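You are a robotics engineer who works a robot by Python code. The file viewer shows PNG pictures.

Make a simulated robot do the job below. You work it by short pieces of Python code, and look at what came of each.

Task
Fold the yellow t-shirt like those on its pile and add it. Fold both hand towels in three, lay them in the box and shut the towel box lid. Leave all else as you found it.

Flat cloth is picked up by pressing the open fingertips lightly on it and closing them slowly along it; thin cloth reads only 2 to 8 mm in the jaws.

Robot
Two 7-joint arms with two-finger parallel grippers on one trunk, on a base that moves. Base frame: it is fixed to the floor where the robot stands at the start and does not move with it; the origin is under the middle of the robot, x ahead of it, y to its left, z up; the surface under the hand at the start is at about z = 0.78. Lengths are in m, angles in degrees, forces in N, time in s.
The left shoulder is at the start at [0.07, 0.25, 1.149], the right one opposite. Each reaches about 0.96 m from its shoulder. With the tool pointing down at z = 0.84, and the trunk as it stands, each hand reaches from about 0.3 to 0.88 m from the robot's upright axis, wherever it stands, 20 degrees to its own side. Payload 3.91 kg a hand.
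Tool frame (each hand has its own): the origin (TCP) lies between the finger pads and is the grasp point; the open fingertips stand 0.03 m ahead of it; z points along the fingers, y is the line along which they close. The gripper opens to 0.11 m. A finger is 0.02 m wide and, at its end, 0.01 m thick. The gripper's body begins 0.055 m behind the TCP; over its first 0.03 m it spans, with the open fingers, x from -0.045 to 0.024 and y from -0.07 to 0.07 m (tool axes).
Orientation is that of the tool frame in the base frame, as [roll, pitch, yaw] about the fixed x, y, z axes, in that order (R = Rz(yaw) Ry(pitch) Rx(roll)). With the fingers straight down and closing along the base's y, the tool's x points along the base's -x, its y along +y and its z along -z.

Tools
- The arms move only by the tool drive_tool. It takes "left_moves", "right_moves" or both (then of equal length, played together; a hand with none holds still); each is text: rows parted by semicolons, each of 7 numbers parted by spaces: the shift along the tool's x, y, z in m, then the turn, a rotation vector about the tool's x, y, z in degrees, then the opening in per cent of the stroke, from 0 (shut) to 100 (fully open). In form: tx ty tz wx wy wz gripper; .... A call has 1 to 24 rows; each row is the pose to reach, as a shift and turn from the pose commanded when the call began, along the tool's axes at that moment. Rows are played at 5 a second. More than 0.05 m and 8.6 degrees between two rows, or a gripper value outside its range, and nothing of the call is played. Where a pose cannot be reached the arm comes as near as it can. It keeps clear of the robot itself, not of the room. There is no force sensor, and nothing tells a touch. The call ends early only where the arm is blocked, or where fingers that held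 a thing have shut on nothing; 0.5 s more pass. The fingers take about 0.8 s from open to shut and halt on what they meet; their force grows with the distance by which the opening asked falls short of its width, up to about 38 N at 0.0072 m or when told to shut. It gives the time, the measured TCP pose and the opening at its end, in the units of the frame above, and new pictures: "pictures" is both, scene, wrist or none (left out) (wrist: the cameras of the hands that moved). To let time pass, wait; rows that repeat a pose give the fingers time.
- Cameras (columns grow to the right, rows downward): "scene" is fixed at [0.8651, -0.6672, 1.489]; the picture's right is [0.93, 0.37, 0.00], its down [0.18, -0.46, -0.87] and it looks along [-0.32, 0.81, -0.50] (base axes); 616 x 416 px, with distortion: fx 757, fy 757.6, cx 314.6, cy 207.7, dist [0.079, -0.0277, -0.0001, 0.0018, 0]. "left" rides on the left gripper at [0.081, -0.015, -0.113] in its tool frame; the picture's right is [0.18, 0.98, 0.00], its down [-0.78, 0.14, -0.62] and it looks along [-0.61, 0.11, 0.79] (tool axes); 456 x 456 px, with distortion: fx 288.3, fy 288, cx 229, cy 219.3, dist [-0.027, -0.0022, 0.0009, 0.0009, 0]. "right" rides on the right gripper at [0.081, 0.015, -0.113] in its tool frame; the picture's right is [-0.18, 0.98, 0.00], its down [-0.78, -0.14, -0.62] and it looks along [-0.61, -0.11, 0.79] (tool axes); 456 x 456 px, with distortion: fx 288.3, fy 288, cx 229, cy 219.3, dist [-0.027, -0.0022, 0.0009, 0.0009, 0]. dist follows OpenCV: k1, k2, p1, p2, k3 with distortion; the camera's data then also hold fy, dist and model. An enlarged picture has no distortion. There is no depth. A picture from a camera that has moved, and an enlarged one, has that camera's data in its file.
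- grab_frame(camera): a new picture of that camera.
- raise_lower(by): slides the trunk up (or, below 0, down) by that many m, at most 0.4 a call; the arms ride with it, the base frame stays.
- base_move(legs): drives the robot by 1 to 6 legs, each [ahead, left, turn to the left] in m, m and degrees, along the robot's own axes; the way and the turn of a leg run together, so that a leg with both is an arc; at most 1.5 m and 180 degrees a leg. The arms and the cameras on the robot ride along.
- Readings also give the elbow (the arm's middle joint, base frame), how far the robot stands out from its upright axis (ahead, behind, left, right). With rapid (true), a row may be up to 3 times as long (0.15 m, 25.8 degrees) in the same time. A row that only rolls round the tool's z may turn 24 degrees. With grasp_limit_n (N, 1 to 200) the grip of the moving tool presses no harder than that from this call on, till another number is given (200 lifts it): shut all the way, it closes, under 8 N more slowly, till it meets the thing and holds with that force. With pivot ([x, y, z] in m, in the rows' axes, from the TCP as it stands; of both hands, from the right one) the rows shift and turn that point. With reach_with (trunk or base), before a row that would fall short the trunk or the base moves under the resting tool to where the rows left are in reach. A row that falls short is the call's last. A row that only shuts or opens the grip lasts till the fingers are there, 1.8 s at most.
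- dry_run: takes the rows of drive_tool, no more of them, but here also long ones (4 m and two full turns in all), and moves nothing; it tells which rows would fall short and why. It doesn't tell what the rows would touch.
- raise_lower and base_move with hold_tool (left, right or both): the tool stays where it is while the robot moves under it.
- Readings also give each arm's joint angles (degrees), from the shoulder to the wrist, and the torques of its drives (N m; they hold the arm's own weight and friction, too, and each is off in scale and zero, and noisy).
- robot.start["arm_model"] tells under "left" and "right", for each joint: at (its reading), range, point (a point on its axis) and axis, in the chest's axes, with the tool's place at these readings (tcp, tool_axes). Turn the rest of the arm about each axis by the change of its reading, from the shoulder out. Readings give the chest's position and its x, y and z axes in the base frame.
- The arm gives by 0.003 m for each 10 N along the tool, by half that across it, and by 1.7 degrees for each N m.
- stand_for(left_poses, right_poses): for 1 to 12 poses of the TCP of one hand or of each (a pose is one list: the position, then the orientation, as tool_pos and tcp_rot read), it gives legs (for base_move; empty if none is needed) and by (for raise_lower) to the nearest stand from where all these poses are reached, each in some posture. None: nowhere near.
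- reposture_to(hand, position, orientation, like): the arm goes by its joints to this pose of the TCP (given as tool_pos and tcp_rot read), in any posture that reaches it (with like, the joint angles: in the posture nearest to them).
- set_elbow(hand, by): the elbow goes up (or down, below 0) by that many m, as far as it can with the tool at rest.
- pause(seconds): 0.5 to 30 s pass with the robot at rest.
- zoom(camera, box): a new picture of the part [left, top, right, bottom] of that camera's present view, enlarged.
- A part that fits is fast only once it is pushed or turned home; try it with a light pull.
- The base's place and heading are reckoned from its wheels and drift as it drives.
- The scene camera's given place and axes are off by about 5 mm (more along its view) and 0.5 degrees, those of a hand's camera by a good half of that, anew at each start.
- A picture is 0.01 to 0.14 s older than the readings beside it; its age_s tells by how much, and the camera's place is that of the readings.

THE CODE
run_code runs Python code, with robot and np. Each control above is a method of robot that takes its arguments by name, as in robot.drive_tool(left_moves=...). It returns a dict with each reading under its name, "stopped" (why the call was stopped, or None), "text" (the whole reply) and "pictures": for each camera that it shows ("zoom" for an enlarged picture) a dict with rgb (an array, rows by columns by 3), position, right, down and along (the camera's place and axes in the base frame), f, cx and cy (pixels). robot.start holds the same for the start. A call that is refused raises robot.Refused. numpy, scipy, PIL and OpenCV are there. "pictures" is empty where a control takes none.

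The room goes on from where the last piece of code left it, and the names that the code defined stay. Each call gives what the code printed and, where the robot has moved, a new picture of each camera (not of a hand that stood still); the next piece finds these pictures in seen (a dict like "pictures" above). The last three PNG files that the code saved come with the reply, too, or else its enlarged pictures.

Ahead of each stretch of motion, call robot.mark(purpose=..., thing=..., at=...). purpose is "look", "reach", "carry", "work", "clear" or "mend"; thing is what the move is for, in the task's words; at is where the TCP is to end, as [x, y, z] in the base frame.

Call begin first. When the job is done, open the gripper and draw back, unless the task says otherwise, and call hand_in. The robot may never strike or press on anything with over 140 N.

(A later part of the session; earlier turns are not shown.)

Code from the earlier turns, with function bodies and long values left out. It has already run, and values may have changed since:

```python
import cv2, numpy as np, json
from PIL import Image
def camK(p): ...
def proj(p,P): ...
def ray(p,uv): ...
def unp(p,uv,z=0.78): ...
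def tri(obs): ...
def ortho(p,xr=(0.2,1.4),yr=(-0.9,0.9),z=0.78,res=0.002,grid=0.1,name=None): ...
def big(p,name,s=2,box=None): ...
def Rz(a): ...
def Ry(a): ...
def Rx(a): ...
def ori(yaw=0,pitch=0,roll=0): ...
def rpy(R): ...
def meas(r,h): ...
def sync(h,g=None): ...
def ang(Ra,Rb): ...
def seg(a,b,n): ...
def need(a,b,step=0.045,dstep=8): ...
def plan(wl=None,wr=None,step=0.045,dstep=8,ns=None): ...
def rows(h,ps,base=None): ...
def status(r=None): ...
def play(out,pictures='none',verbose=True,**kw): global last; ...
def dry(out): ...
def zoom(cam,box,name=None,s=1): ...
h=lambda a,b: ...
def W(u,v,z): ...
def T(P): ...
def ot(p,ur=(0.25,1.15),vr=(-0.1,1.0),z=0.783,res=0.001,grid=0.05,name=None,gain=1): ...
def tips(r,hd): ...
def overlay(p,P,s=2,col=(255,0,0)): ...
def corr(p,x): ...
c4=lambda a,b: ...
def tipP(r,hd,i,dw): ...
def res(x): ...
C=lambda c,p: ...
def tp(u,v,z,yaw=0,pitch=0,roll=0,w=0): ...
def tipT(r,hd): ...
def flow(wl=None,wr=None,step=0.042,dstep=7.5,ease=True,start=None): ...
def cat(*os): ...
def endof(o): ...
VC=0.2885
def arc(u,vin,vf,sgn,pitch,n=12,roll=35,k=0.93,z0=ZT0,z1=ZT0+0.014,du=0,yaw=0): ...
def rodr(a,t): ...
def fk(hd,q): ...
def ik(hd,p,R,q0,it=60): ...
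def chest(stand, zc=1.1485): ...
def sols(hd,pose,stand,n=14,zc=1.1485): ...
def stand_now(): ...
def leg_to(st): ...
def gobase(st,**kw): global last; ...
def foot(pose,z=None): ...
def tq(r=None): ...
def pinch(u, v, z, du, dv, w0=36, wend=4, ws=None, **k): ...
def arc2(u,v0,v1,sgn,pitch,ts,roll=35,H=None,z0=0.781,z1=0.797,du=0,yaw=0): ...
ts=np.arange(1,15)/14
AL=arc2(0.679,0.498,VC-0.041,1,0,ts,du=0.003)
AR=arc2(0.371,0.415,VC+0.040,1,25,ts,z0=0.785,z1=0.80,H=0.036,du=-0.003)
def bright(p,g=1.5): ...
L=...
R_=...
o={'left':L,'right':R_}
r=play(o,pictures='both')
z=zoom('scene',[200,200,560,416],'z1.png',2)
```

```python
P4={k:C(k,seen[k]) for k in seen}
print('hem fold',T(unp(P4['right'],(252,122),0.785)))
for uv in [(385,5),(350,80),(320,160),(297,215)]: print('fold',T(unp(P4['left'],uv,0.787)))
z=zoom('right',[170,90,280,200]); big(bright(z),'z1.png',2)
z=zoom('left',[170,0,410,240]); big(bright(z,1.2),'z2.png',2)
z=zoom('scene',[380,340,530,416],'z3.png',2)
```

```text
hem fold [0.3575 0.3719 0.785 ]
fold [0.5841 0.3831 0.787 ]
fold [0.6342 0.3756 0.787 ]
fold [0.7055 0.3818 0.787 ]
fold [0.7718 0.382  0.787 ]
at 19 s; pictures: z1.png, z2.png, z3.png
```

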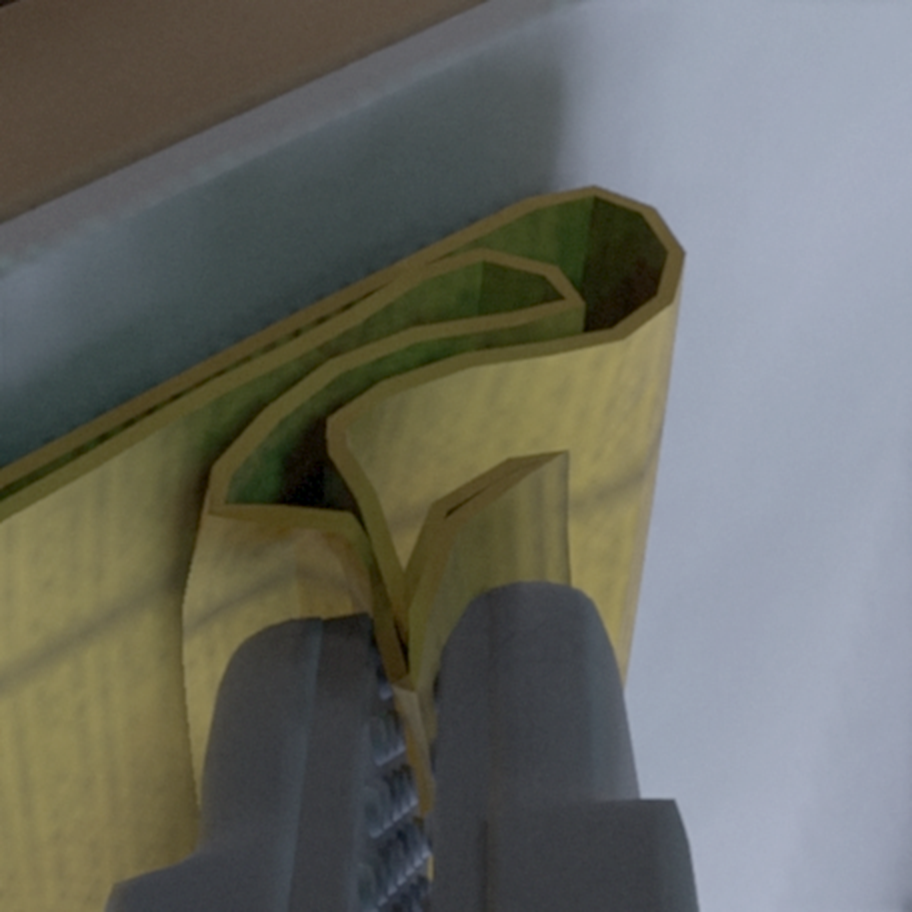

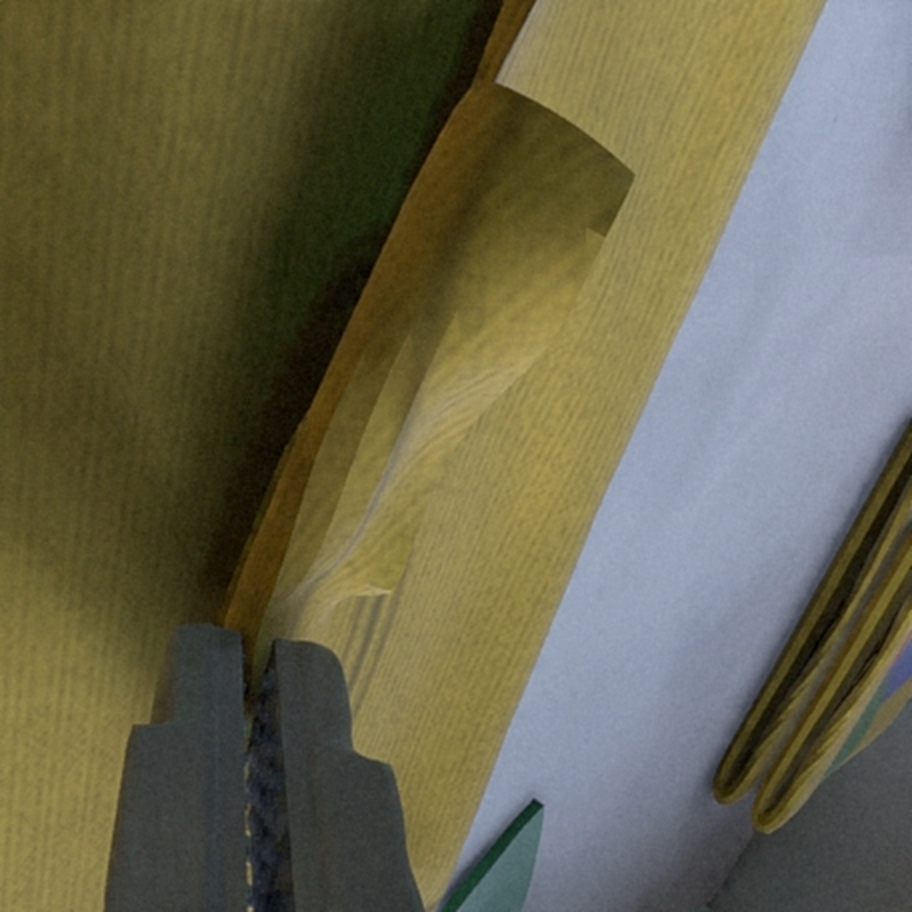

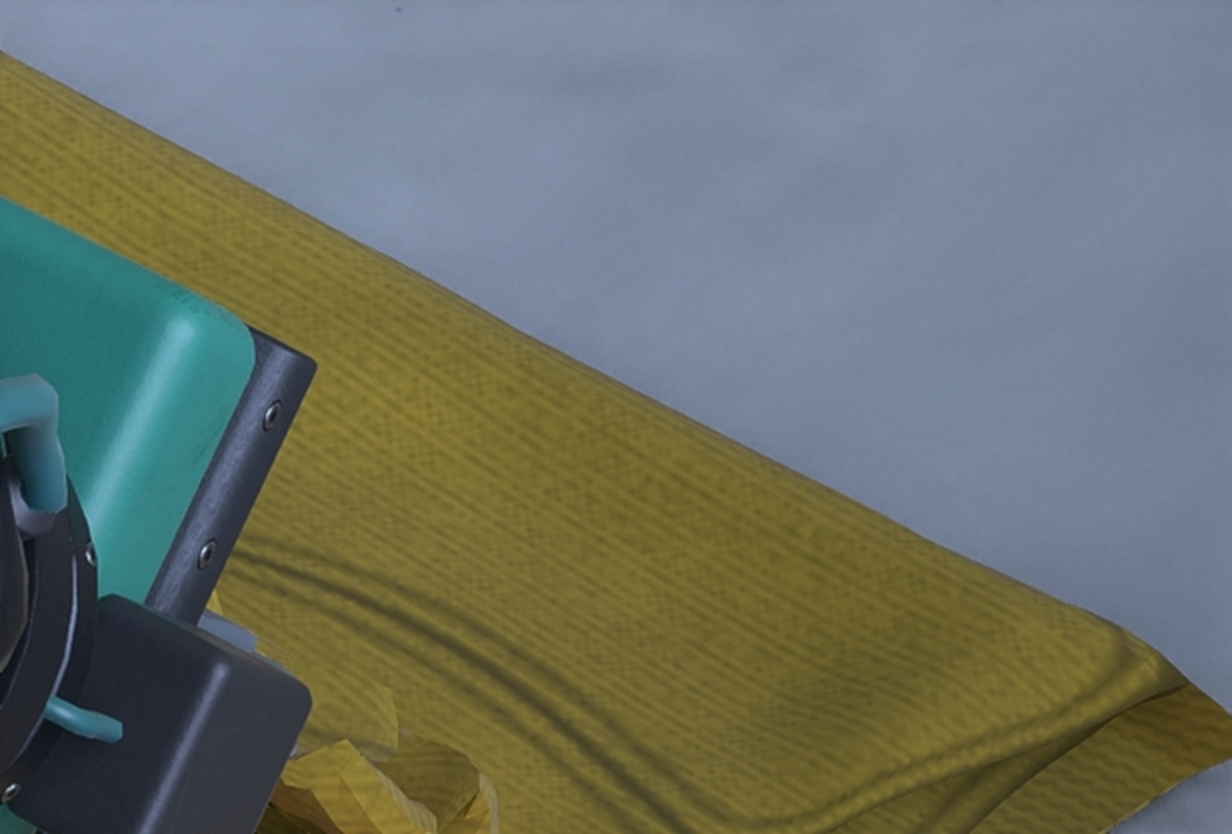

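```python
zl=C('left',zoom('left',[170,0,410,240]))
for uv in [(826,0),(700,290),(600,510),(500,750),(465,850),(540,800)]: print([T(unp(zl,h(*uv),z)) for z in (0.783,0.79,0.797)])
zs=C('scene',zoom('scene',[380,340,530,416]))
for uv in [(0,52),(300,208),(600,375),(900,522),(1140,640),(1231,715)]: print([T(unp(zs,h(*uv),z)) for z in (0.783,0.79,0.797)])
ot(P4['left'],ur=(0.5,0.95),vr=(0.05,0.55),res=0.0006,name='a.png');
```

```text
[array([0.5797, 0.3944, 0.783 ]), array([0.5811, 0.3769, 0.79  ]), array([0.5824, 0.3594, 0.797 ])]
[array([0.6306, 0.3929, 0.783 ]), array([0.6285, 0.3754, 0.79  ]), array([0.6264, 0.358 , 0.797 ])]
[array([0.6802, 0.3887, 0.783 ]), array([0.6747, 0.3716, 0.79  ]), array([0.6693, 0.3544, 0.797 ])]
[array([0.752 , 0.3891, 0.783 ]), array([0.7417, 0.3719, 0.79  ]), array([0.7314, 0.3547, 0.797 ])]
[array([0.7919, 0.3942, 0.783 ]), array([0.7789, 0.3767, 0.79  ]), array([0.7659, 0.3592, 0.797 ])]
[array([0.7896, 0.4382, 0.783 ]), array([0.7767, 0.4177, 0.79  ]), array([0.7639, 0.3972, 0.797 ])]
[array([0.5484, 0.3664, 0.783 ]), array([0.5532, 0.3591, 0.79  ]), array([0.558 , 0.3517, 0.797 ])]
[array([0.6124, 0.3638, 0.783 ]), array([0.6166, 0.3565, 0.79  ]), array([0.6207, 0.3491, 0.797 ])]
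[array([0.6737, 0.3589, 0.783 ]), array([0.6772, 0.3517, 0.79  ]), array([0.6807, 0.3444, 0.797 ])]
[array([0.7287, 0.3585, 0.783 ]), array([0.7317, 0.3513, 0.79  ]), array([0.7346, 0.344 , 0.797 ])]
[array([0.7704, 0.3582, 0.783 ]), array([0.773 , 0.3509, 0.79  ]), array([0.7756, 0.3436, 0.797 ])]
[array([0.7886, 0.352 , 0.783 ]), array([0.791 , 0.3448, 0.79  ]), array([0.7934, 0.3376, 0.797 ])]
at 19 s; pictures: a.png
```

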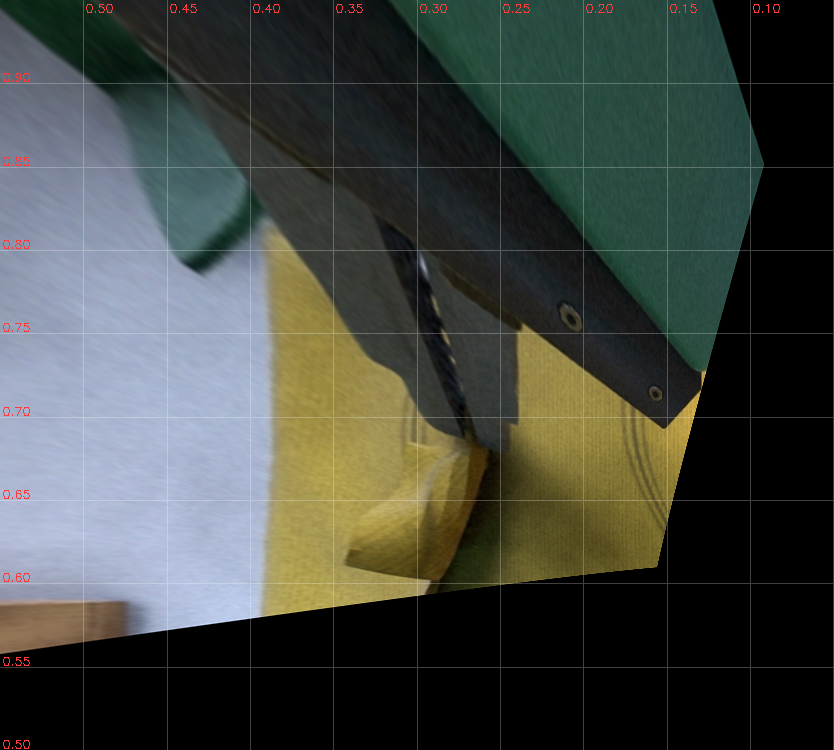

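```python
robot.mark(purpose='mend',thing='yellow t-shirt',at=list(W(0.68,0.24,0.82)))
Lp=[(0.262,0.828,41),(0.29,0.862,36),(0.32,0.895,31),(0.35,0.915,27),(0.385,0.915,24),(0.415,0.895,22),(0.435,0.872,22),(0.43,0.856,27),(0.41,0.848,33),(0.385,0.843,39),(0.355,0.838,44),(0.325,0.829,48),(0.298,0.818,50),(0.277,0.808,50),(0.263,0.801,50)]
Rp=[(0.337,0.808,41),(0.346,0.818,36),(0.357,0.828,31),(0.37,0.834,27),(0.383,0.832,24),(0.395,0.826,22),(0.403,0.818,22),(0.401,0.813,27),(0.394,0.811,33),(0.385,0.81,39),(0.374,0.809,44),(0.363,0.807,47),(0.354,0.805,48),(0.348,0.803,48),(0.344,0.802,48)]
o={'left':[tp(0.683,v,z,roll=ro) for v,z,ro in Lp],'right':[tp(0.369,v,z,pitch=22,roll=ro) for v,z,ro in Rp]}
dry(o)
r=play({k:v[:11] for k,v in o.items()},pictures='both'); tq(); o_rest={k:v[11:] for k,v in o.items()}
z=zoom('scene',[200,200,560,416],'z1.png',2)
```

```text
15 rows: every row is in reach
left pos [0.7524 0.1091 0.8588] err [ 0.1 -1.6 -0.8] angerr 0.1 w 0.0034 elb [0.5662, 0.2908, 1.1517] q [91.9, -1.4, -121.3, 59.0, 82.4, -99.9, 54.6]
right pos [0.4521 0.2253 0.8292] err [ 0.9 -1.4  0.2] angerr 0.2 w 0.003 elb [0.403, -0.2489, 0.998] q [68.0, 15.7, -105.1, 123.8, -160.9, 56.8, -57.7]
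t 22.7 base [0.0578, 0.1758, -12.9] chest [0.0635, 0.1757, 1.1487] stopped None
tips [0.6836 0.3535 0.8372] [0.3702 0.3729 0.8091] tq [27.87, -0.57, 6.63, -2.96] [19.46, -0.79, 9.31, 4.55]
at 23 s; pictures: scene, right, left, z1.png
```

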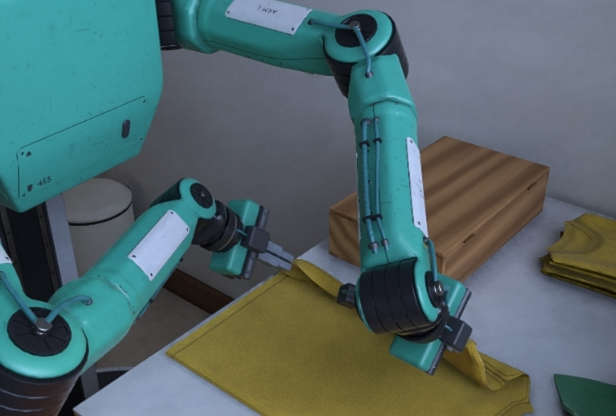

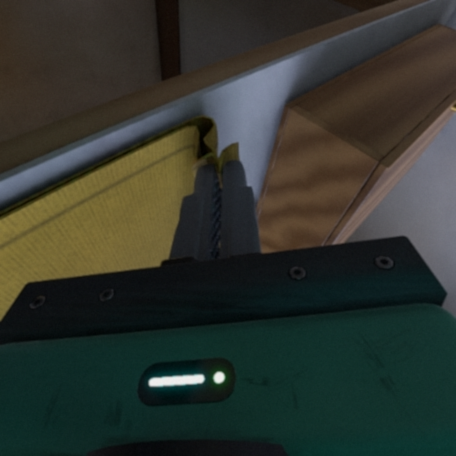

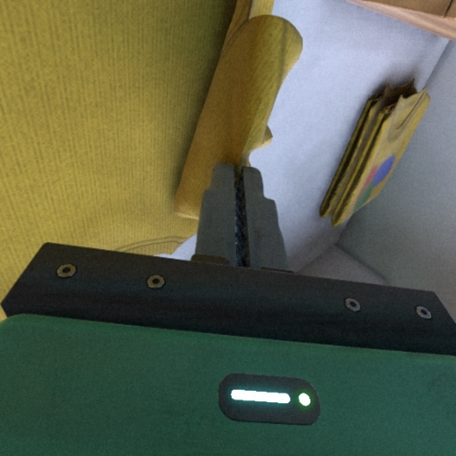

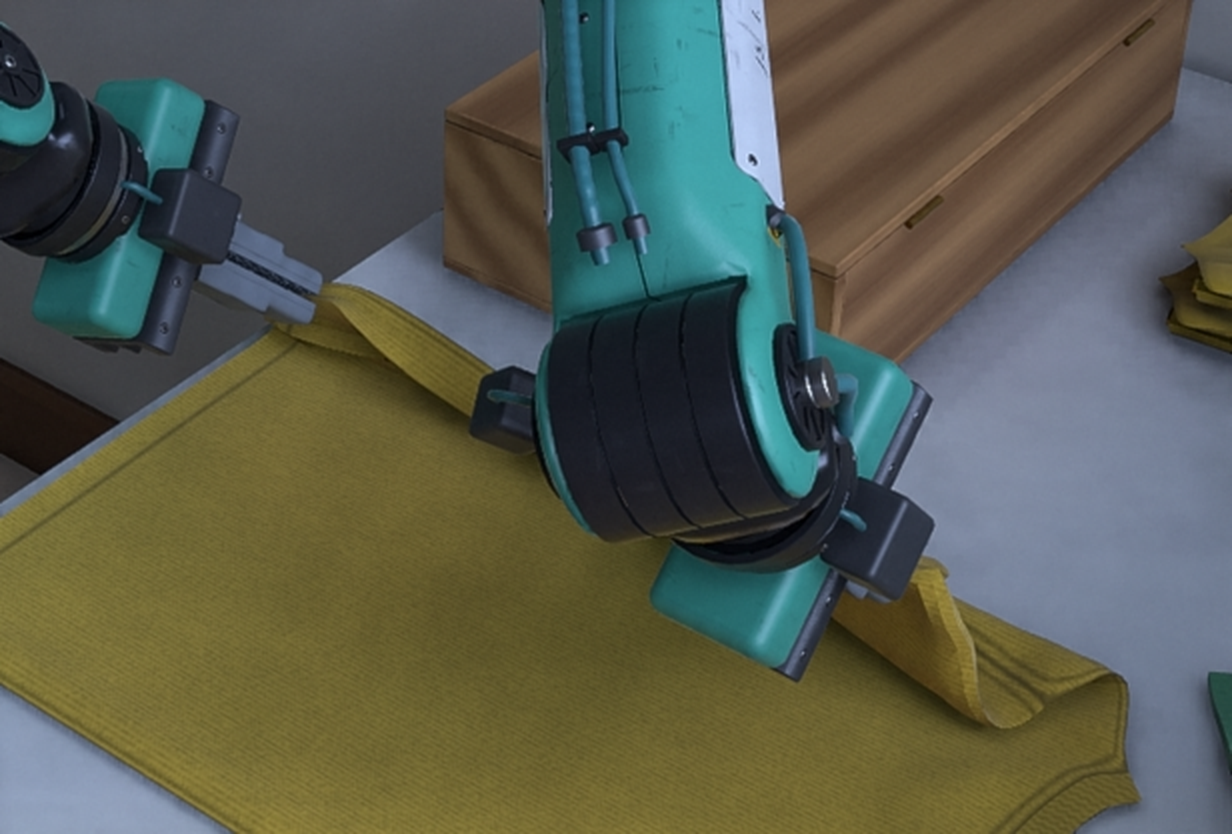

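```python
robot.mark(purpose='work',thing='yellow t-shirt',at=list(o_rest['left'][-1][0]))
r=play(o_rest,pictures='both'); tq()
z=zoom('scene',[200,200,560,416],'z1.png',2)
ot(C('scene',r['pictures']['scene']),ur=(0.3,0.9),vr=(0.0,0.65),z=0.79,res=0.0007,name='z3.png');
z=zoom('right',[150,90,290,230]); big(bright(z),'z2.png',2)
```

```text
left pos [0.7245 0.0202 0.8206] err [ 0.9 -0.8  0.3] angerr 0.1 w 0.0034 elb [0.508, 0.1798, 1.0898] q [82.7, -19.4, -126.2, 34.4, 81.7, -103.5, 49.2]
right pos [0.4428 0.1957 0.8213] err [ 0.6 -0.9  0.7] angerr 0.3 w 0.003 elb [0.3432, -0.2932, 0.9439] q [57.1, 24.1, -98.2, 126.5, -164.5, 52.8, -68.1]
t 24.7 base [0.0578, 0.1759, -12.9] chest [0.0631, 0.1752, 1.1489] stopped None
tips [0.684  0.2625 0.8013] [0.37   0.3434 0.8028] tq [26.51, -1.84, 4.12, -4.13] [18.11, -0.63, 8.42, 6.07]
at 25 s; pictures: scene, right, left, z1.png, z3.png, z2.png
```

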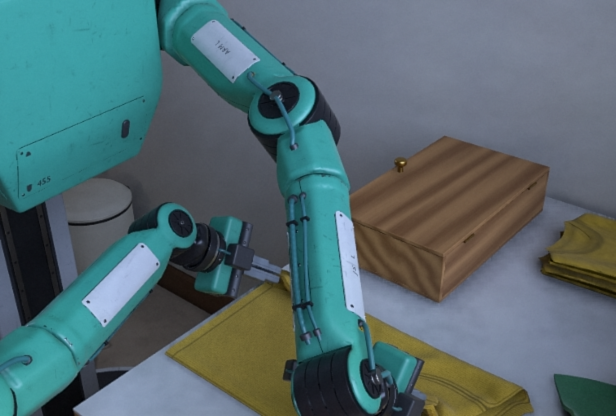

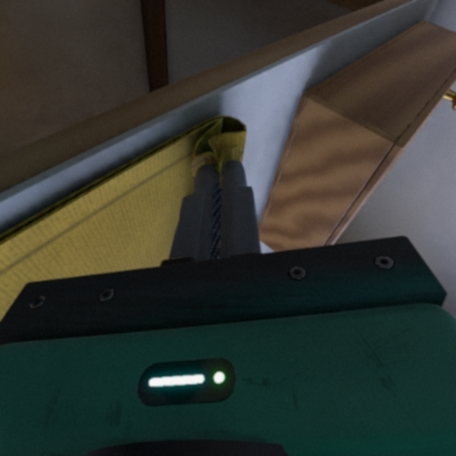

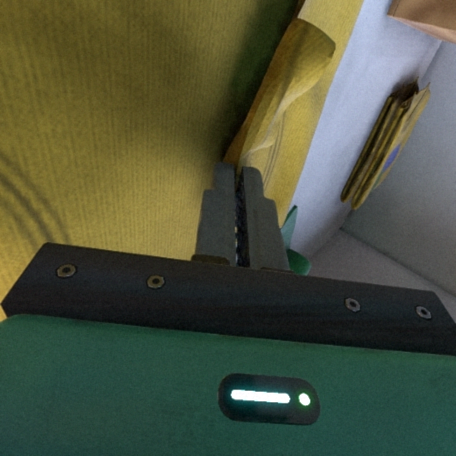

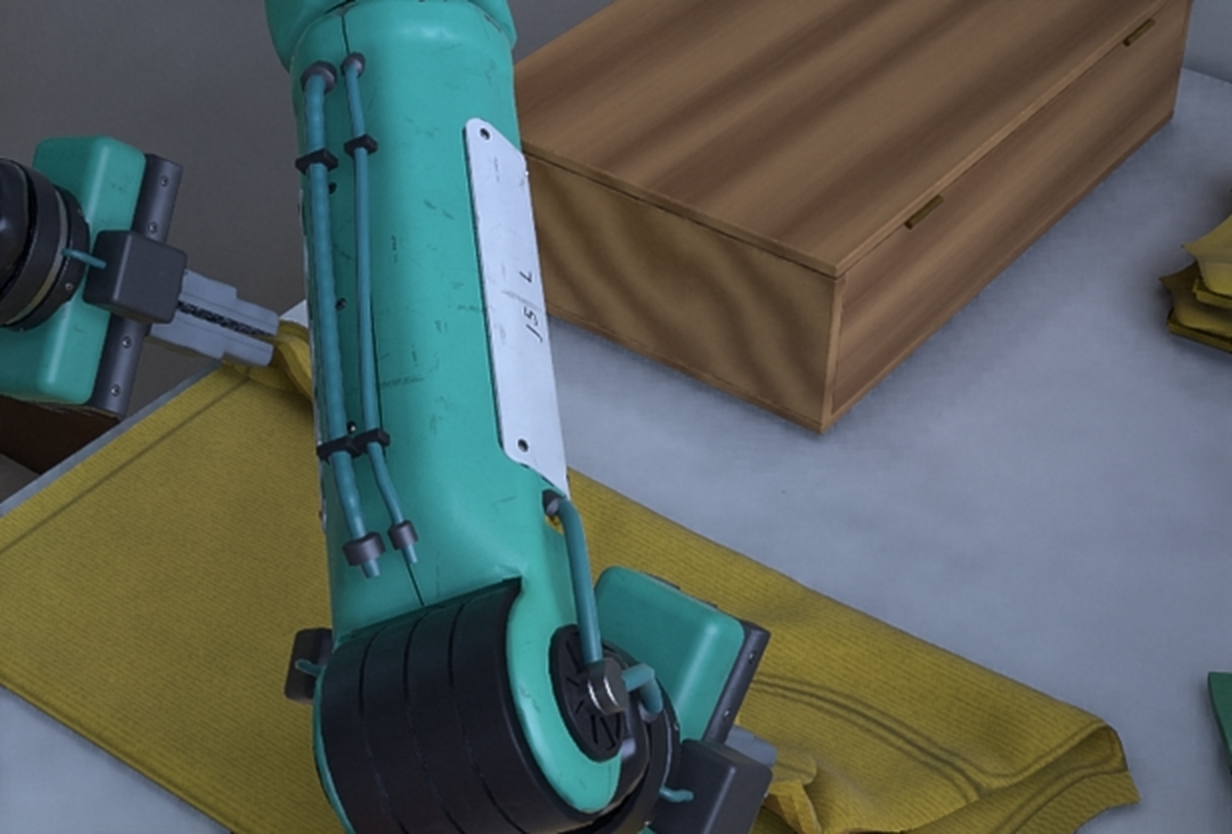

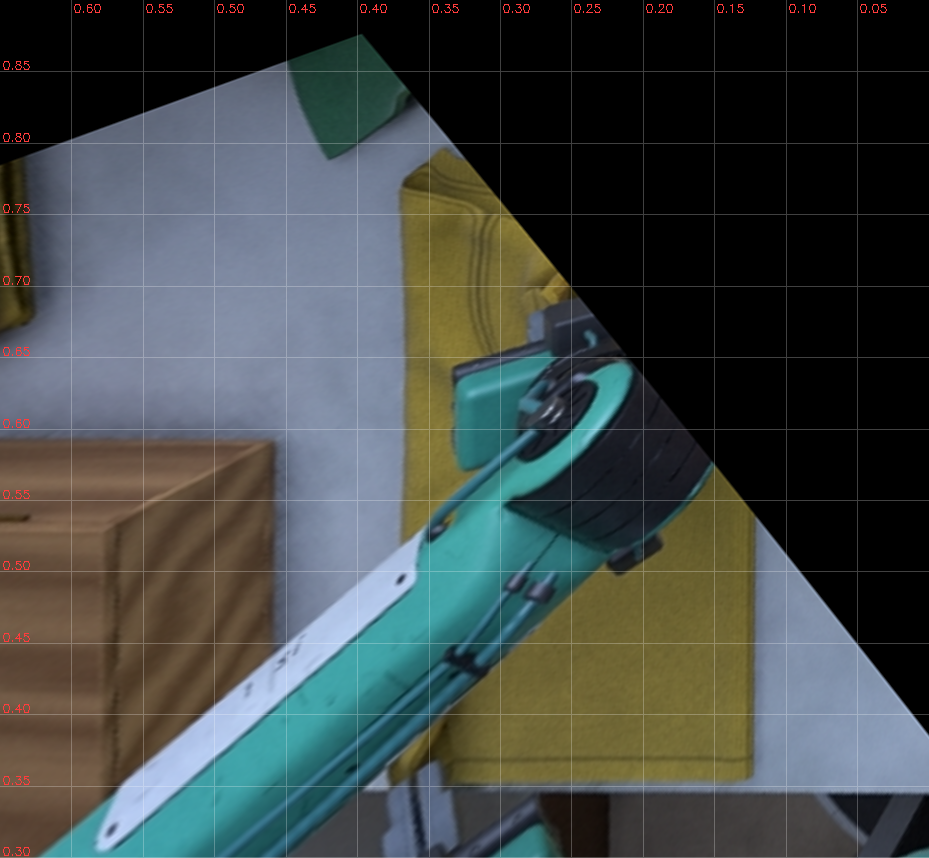

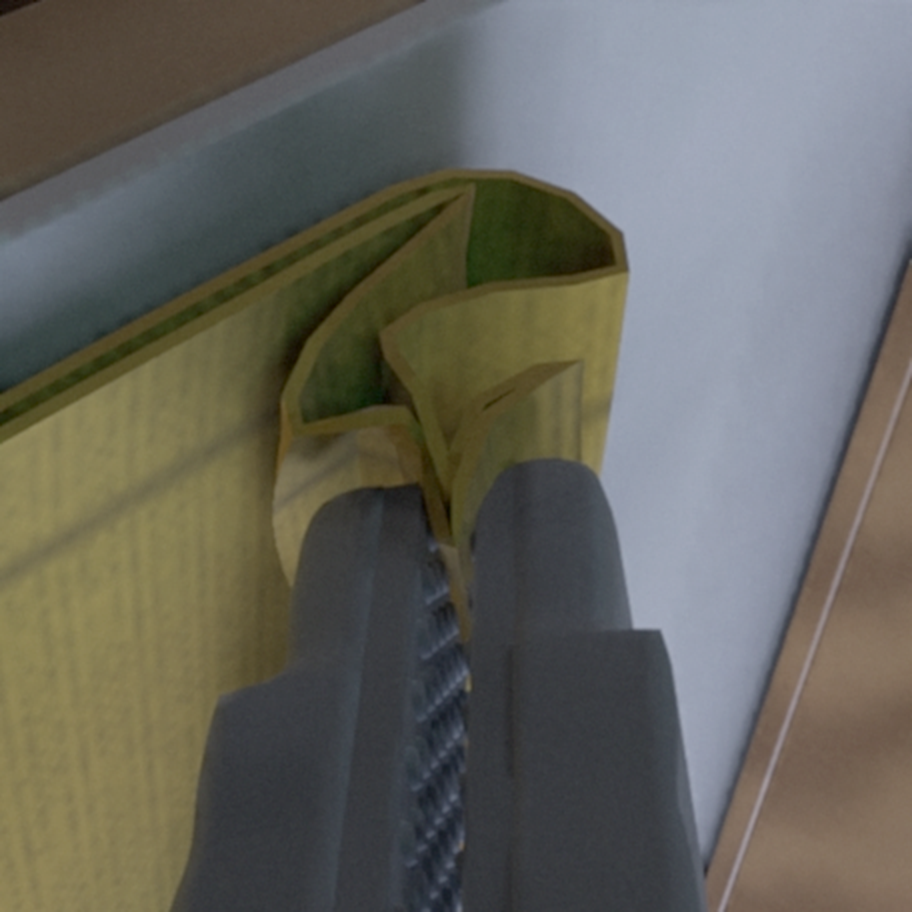

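```python
def back(ps,d,w): return [ps[0]-d*ps[1][:,2],ps[1],w/1.1]
eL=tp(0.683,0.243,0.80,roll=50); eR=tp(0.369,0.336,0.802,pitch=22,roll=48)
o={'left':[tp(0.683,0.252,0.80,roll=50),eL,back(eL,0.002,16),back(eL,0.008,18),back(eL,0.025,22)],'right':[tp(0.369,0.34,0.802,pitch=22,roll=48),eR,back(eR,0.002,16),back(eR,0.008,18),back(eR,0.025,22)]}
preL=tp(0.68,0.085,0.85,pitch=15,w=34); preR=tp(0.365,0.15,0.85,pitch=0,w=34)
o2=flow([tp(0.675,0.16,0.86,pitch=10,roll=22,w=30),preL],[tp(0.36,0.25,0.86,pitch=10,roll=22,w=30),preR],start=endof(o))
dry(cat(o,o2))
```

```text
14 rows: left hand would fall short: row 5 (row 5: joint 2 at its end (1 is at the shoulder); short by 0.009 m and 0.0 degrees; another posture of the arm reaches the last pose; with reach_with the robot looks for a place from which the rows are in reach)
at 25 s; pictures: scene
```

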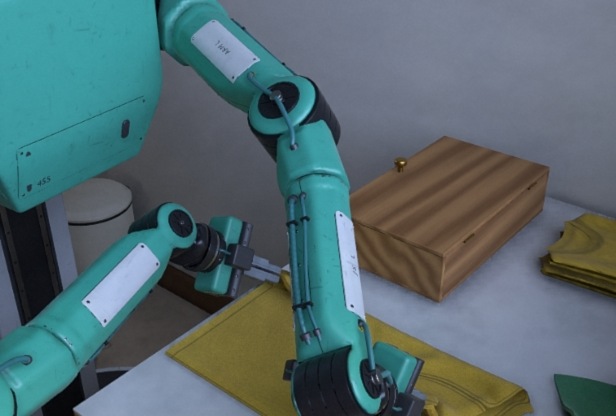

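```python
o={'left':[tp(0.683,0.252,0.80,roll=48,pitch=2),tp(0.683,0.243,0.80,roll=46,pitch=4),tp(0.683,0.241,0.802,roll=46,pitch=4,w=16),tp(0.683,0.235,0.807,roll=43,pitch=5,w=18),tp(0.682,0.222,0.82,roll=37,pitch=7,w=22)],
'right':[tp(0.369,0.34,0.802,pitch=22,roll=48),eR,back(eR,0.002,16),back(eR,0.008,18),tp(0.364,0.318,0.818,pitch=19,roll=42,w=22)]}
midL=tp(0.665,0.15,0.885,pitch=13,roll=10,w=32); midR=tp(0.35,0.22,0.885,pitch=5,roll=10,w=32)
o2=flow([midL],[midR],start=endof(o),ease=False)
rr=dry(cat(o,o2))
if 'every' in rr['text']:
    robot.mark(purpose='clear',thing='yellow t-shirt',at=list(midL[0]))
    r=play(cat(o,o2),pictures='both'); tq()
    P5={k:C(k,r['pictures'][k]) for k in r['pictures']}
    ot(P5['right'],ur=(0.3,0.9),vr=(0.0,0.5),z=0.785,res=0.0007,name='a.png',gain=1.3); ot(P5['left'],ur=(0.5,1.0),vr=(0.0,0.5),z=0.785,res=0.0007,name='b.png')
    z=zoom('scene',[200,200,560,416],'z1.png',2)
```

```text
10 rows: every row is in reach
left pos [ 0.6715 -0.0629  0.9139] err [ 0.3 -0.7  0.1] angerr 0.1 w 0.0331 elb [0.5622, 0.279, 1.1741] q [94.2, -2.8, -104.3, 70.2, 82.9, -82.3, 70.6]
right pos [0.3962 0.0982 0.915 ] err [-0.1 -0.8  0.6] angerr 0.2 w 0.0327 elb [0.404, -0.295, 1.081] q [79.6, 22.4, -90.0, 134.5, -109.0, 87.2, -63.8]
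t 27.6 base [0.0578, 0.1759, -12.9] chest [0.0631, 0.1753, 1.1489] stopped None
tips [0.6655 0.1494 0.8851] [0.3502 0.2193 0.8856] tq [25.92, 0.33, 9.19, -2.07] [19.59, -0.47, 8.69, 1.52]
at 28 s; pictures: scene, right, left, a.png, b.png, z1.png
```

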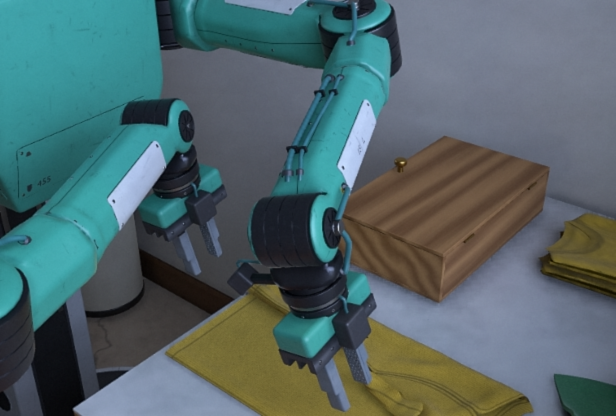

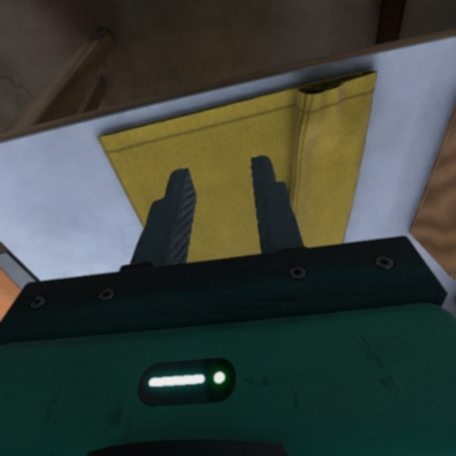

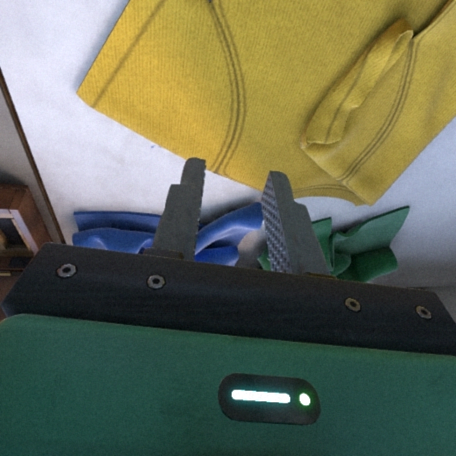

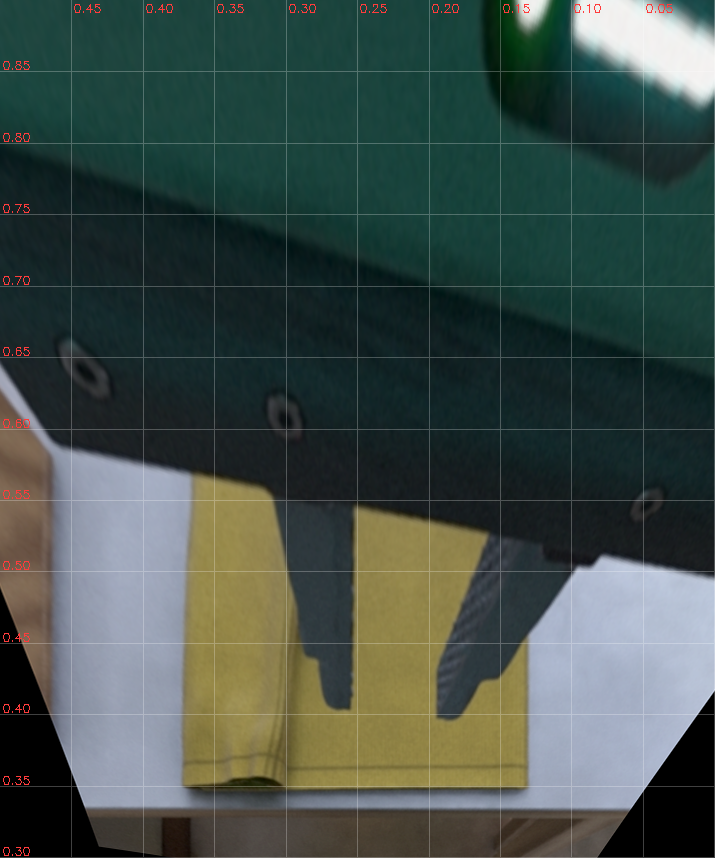

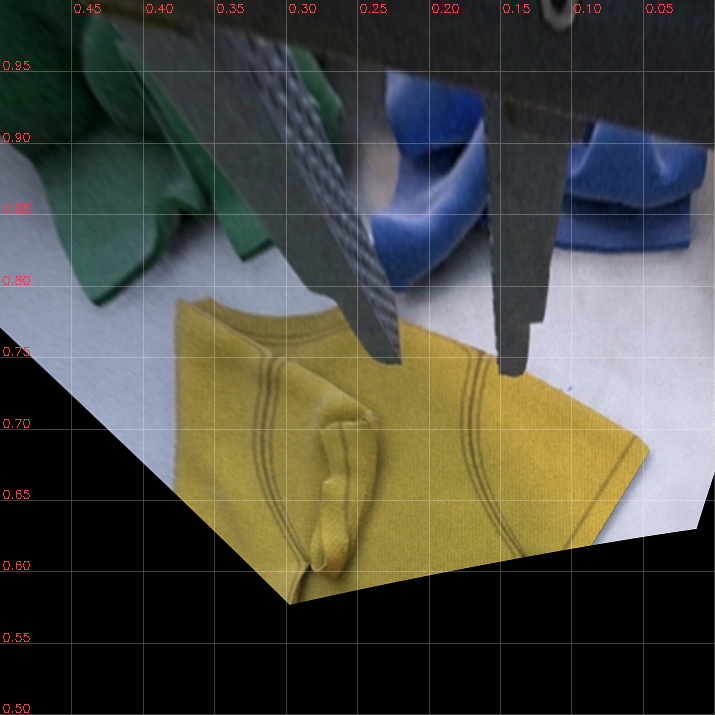

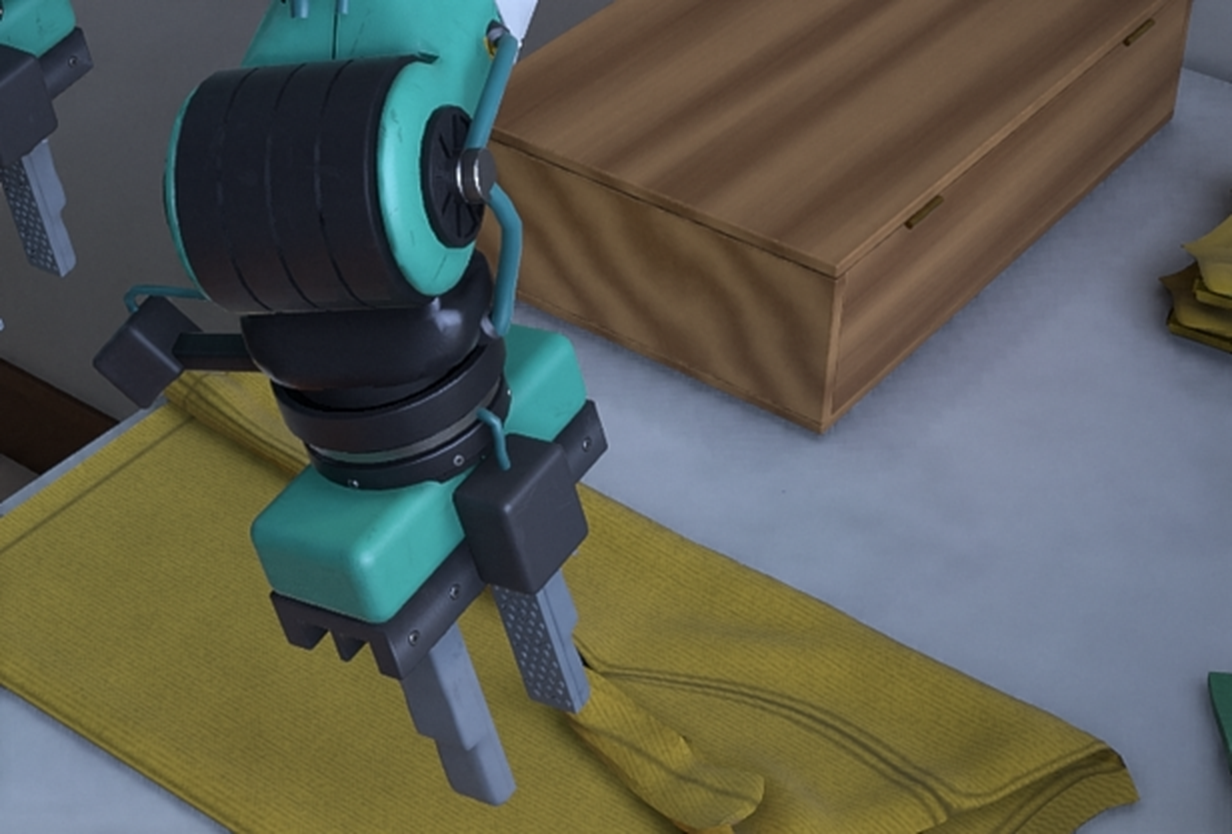

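```python
zl=C('left',zoom('left',[280,0,440,160],'z1.png',2))
zs=C('scene',zoom('scene',[350,370,440,416],'z2.png',2))
```

```text
at 28 s; pictures: z1.png, z2.png
```

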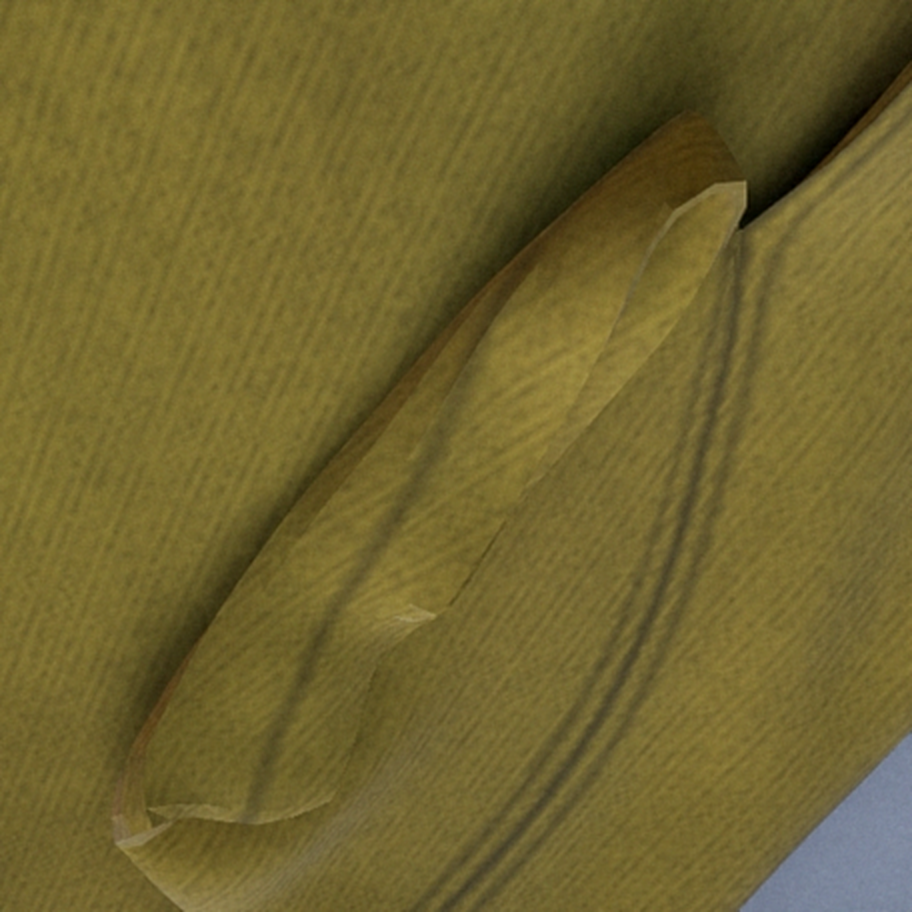

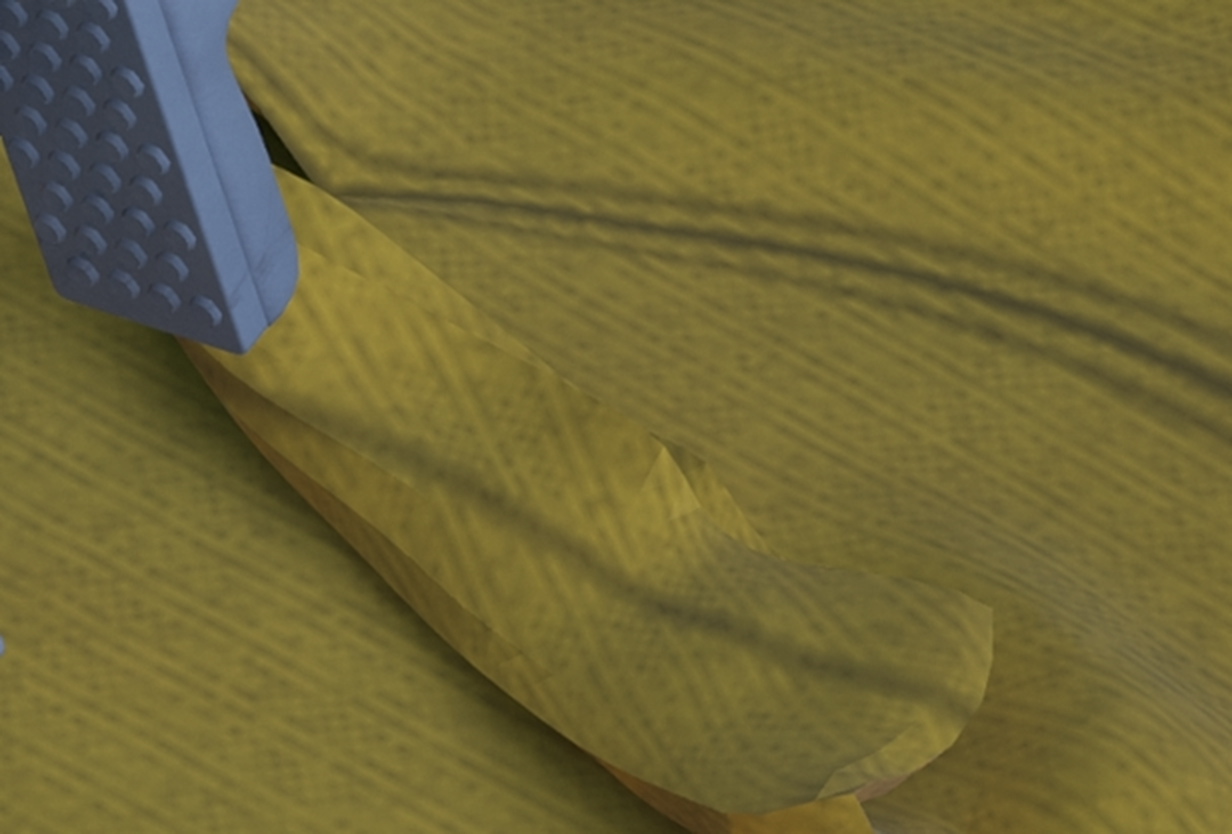

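```python
for n,a,b in [('kink',(432,615),(665,445)),('tip',(328,798),(992,608)),('pit',(740,232),(320,186)),('c',(150,810),(822,797))]:
    X,e=tri([(zl,h(*a)),(zs,h(*b))]); print(n,T(X),e)
for uv in [(78,93),(130,0),(205,0)]: print(T(unp(P5['left'],uv,0.783)))
for uv in [(98,136),(130,203),(377,72),(298,88)]: print(T(unp(P5['right'],uv,0.782)))
```

```text
kink [0.654  0.2578 0.8004] [0.0032, 0.0032]
tip [0.6878 0.2609 0.7984] [0.0033, 0.0033]
pit [0.6033 0.2745 0.7916] [0.0032, 0.0032]
c [0.6907 0.2283 0.8024] [0.0037, 0.0037]
[0.6859 0.0465 0.783 ]
[0.6194 0.0863 0.783 ]
[0.6115 0.1312 0.783 ]
[0.3495 0.1311 0.782 ]
[0.4224 0.1293 0.782 ]
[0.3518 0.375  0.782 ]
[0.35   0.3034 0.782 ]
at 28 s; pictures: none, as the robot has not moved
```

```python
preL=tp(0.688,0.071,0.83,pitch=10,w=32); preR=tp(0.364,0.153,0.825,w=34)
a=flow([tp(0.668,0.26,0.85,pitch=3,w=0),tp(0.672,0.296,0.815,w=0),tp(0.672,0.296,0.7925,w=0)],[tp(0.356,0.185,0.855,pitch=2,roll=5,w=34),tp(0.362,0.16,0.833,w=34),preR])
b={'left':[tp(0.672,v,z,pitch=p_) for v,z,p_ in ((0.282,0.7915,0),(0.264,0.7915,0),(0.246,0.792,1),(0.228,0.794,2),(0.208,0.797,3),(0.188,0.802,4))]}; b['right']=[preR]*6
c=flow([tp(0.68,0.13,0.828,pitch=8,w=24),preL],[preR,preR],start=endof(b),step=0.035)
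o=cat(a,b,c); rr=dry(o)
if 'every' in rr['text']:
    robot.mark(purpose='mend',thing='yellow t-shirt',at=list(b['left'][-1][0]))
    r=play(o,pictures='both'); tq()
    P6={k:C(k,r['pictures'][k]) for k in r['pictures']}
    Image.fromarray(overlay(P6['left'],foot(preL,0.783))).save('a.png');Image.fromarray(overlay(P6['right'],foot(preR,0.782))).save('b.png')
    z=zoom('scene',[300,300,560,416],'z1.png',2)
```

```text
17 rows: every row is in reach
left pos [ 0.6725 -0.1407  0.859 ] err [ 0.4 -0.7 -0.5] angerr 0.2 w 0.0331 elb [0.5361, 0.2208, 1.12] q [86.1, -11.9, -102.0, 52.4, 84.6, -73.7, 61.8]
right pos [0.3934 0.0341 0.8548] err [ 0.1 -1.  -0.2] angerr 0.2 w 0.0327 elb [0.371, -0.3338, 1.0651] q [76.6, 29.4, -96.5, 131.5, -107.8, 88.2, -72.0]
t 31.6 base [0.0578, 0.1759, -12.9] chest [0.0633, 0.1749, 1.1501] stopped None
tips [0.6887 0.0704 0.8295] [0.3645 0.1521 0.8248] tq [27.17, -0.62, 8.01, -0.22] [19.72, 0.52, 8.79, 3.05]
at 32 s; pictures: scene, right, left, a.png, b.png, z1.png
```

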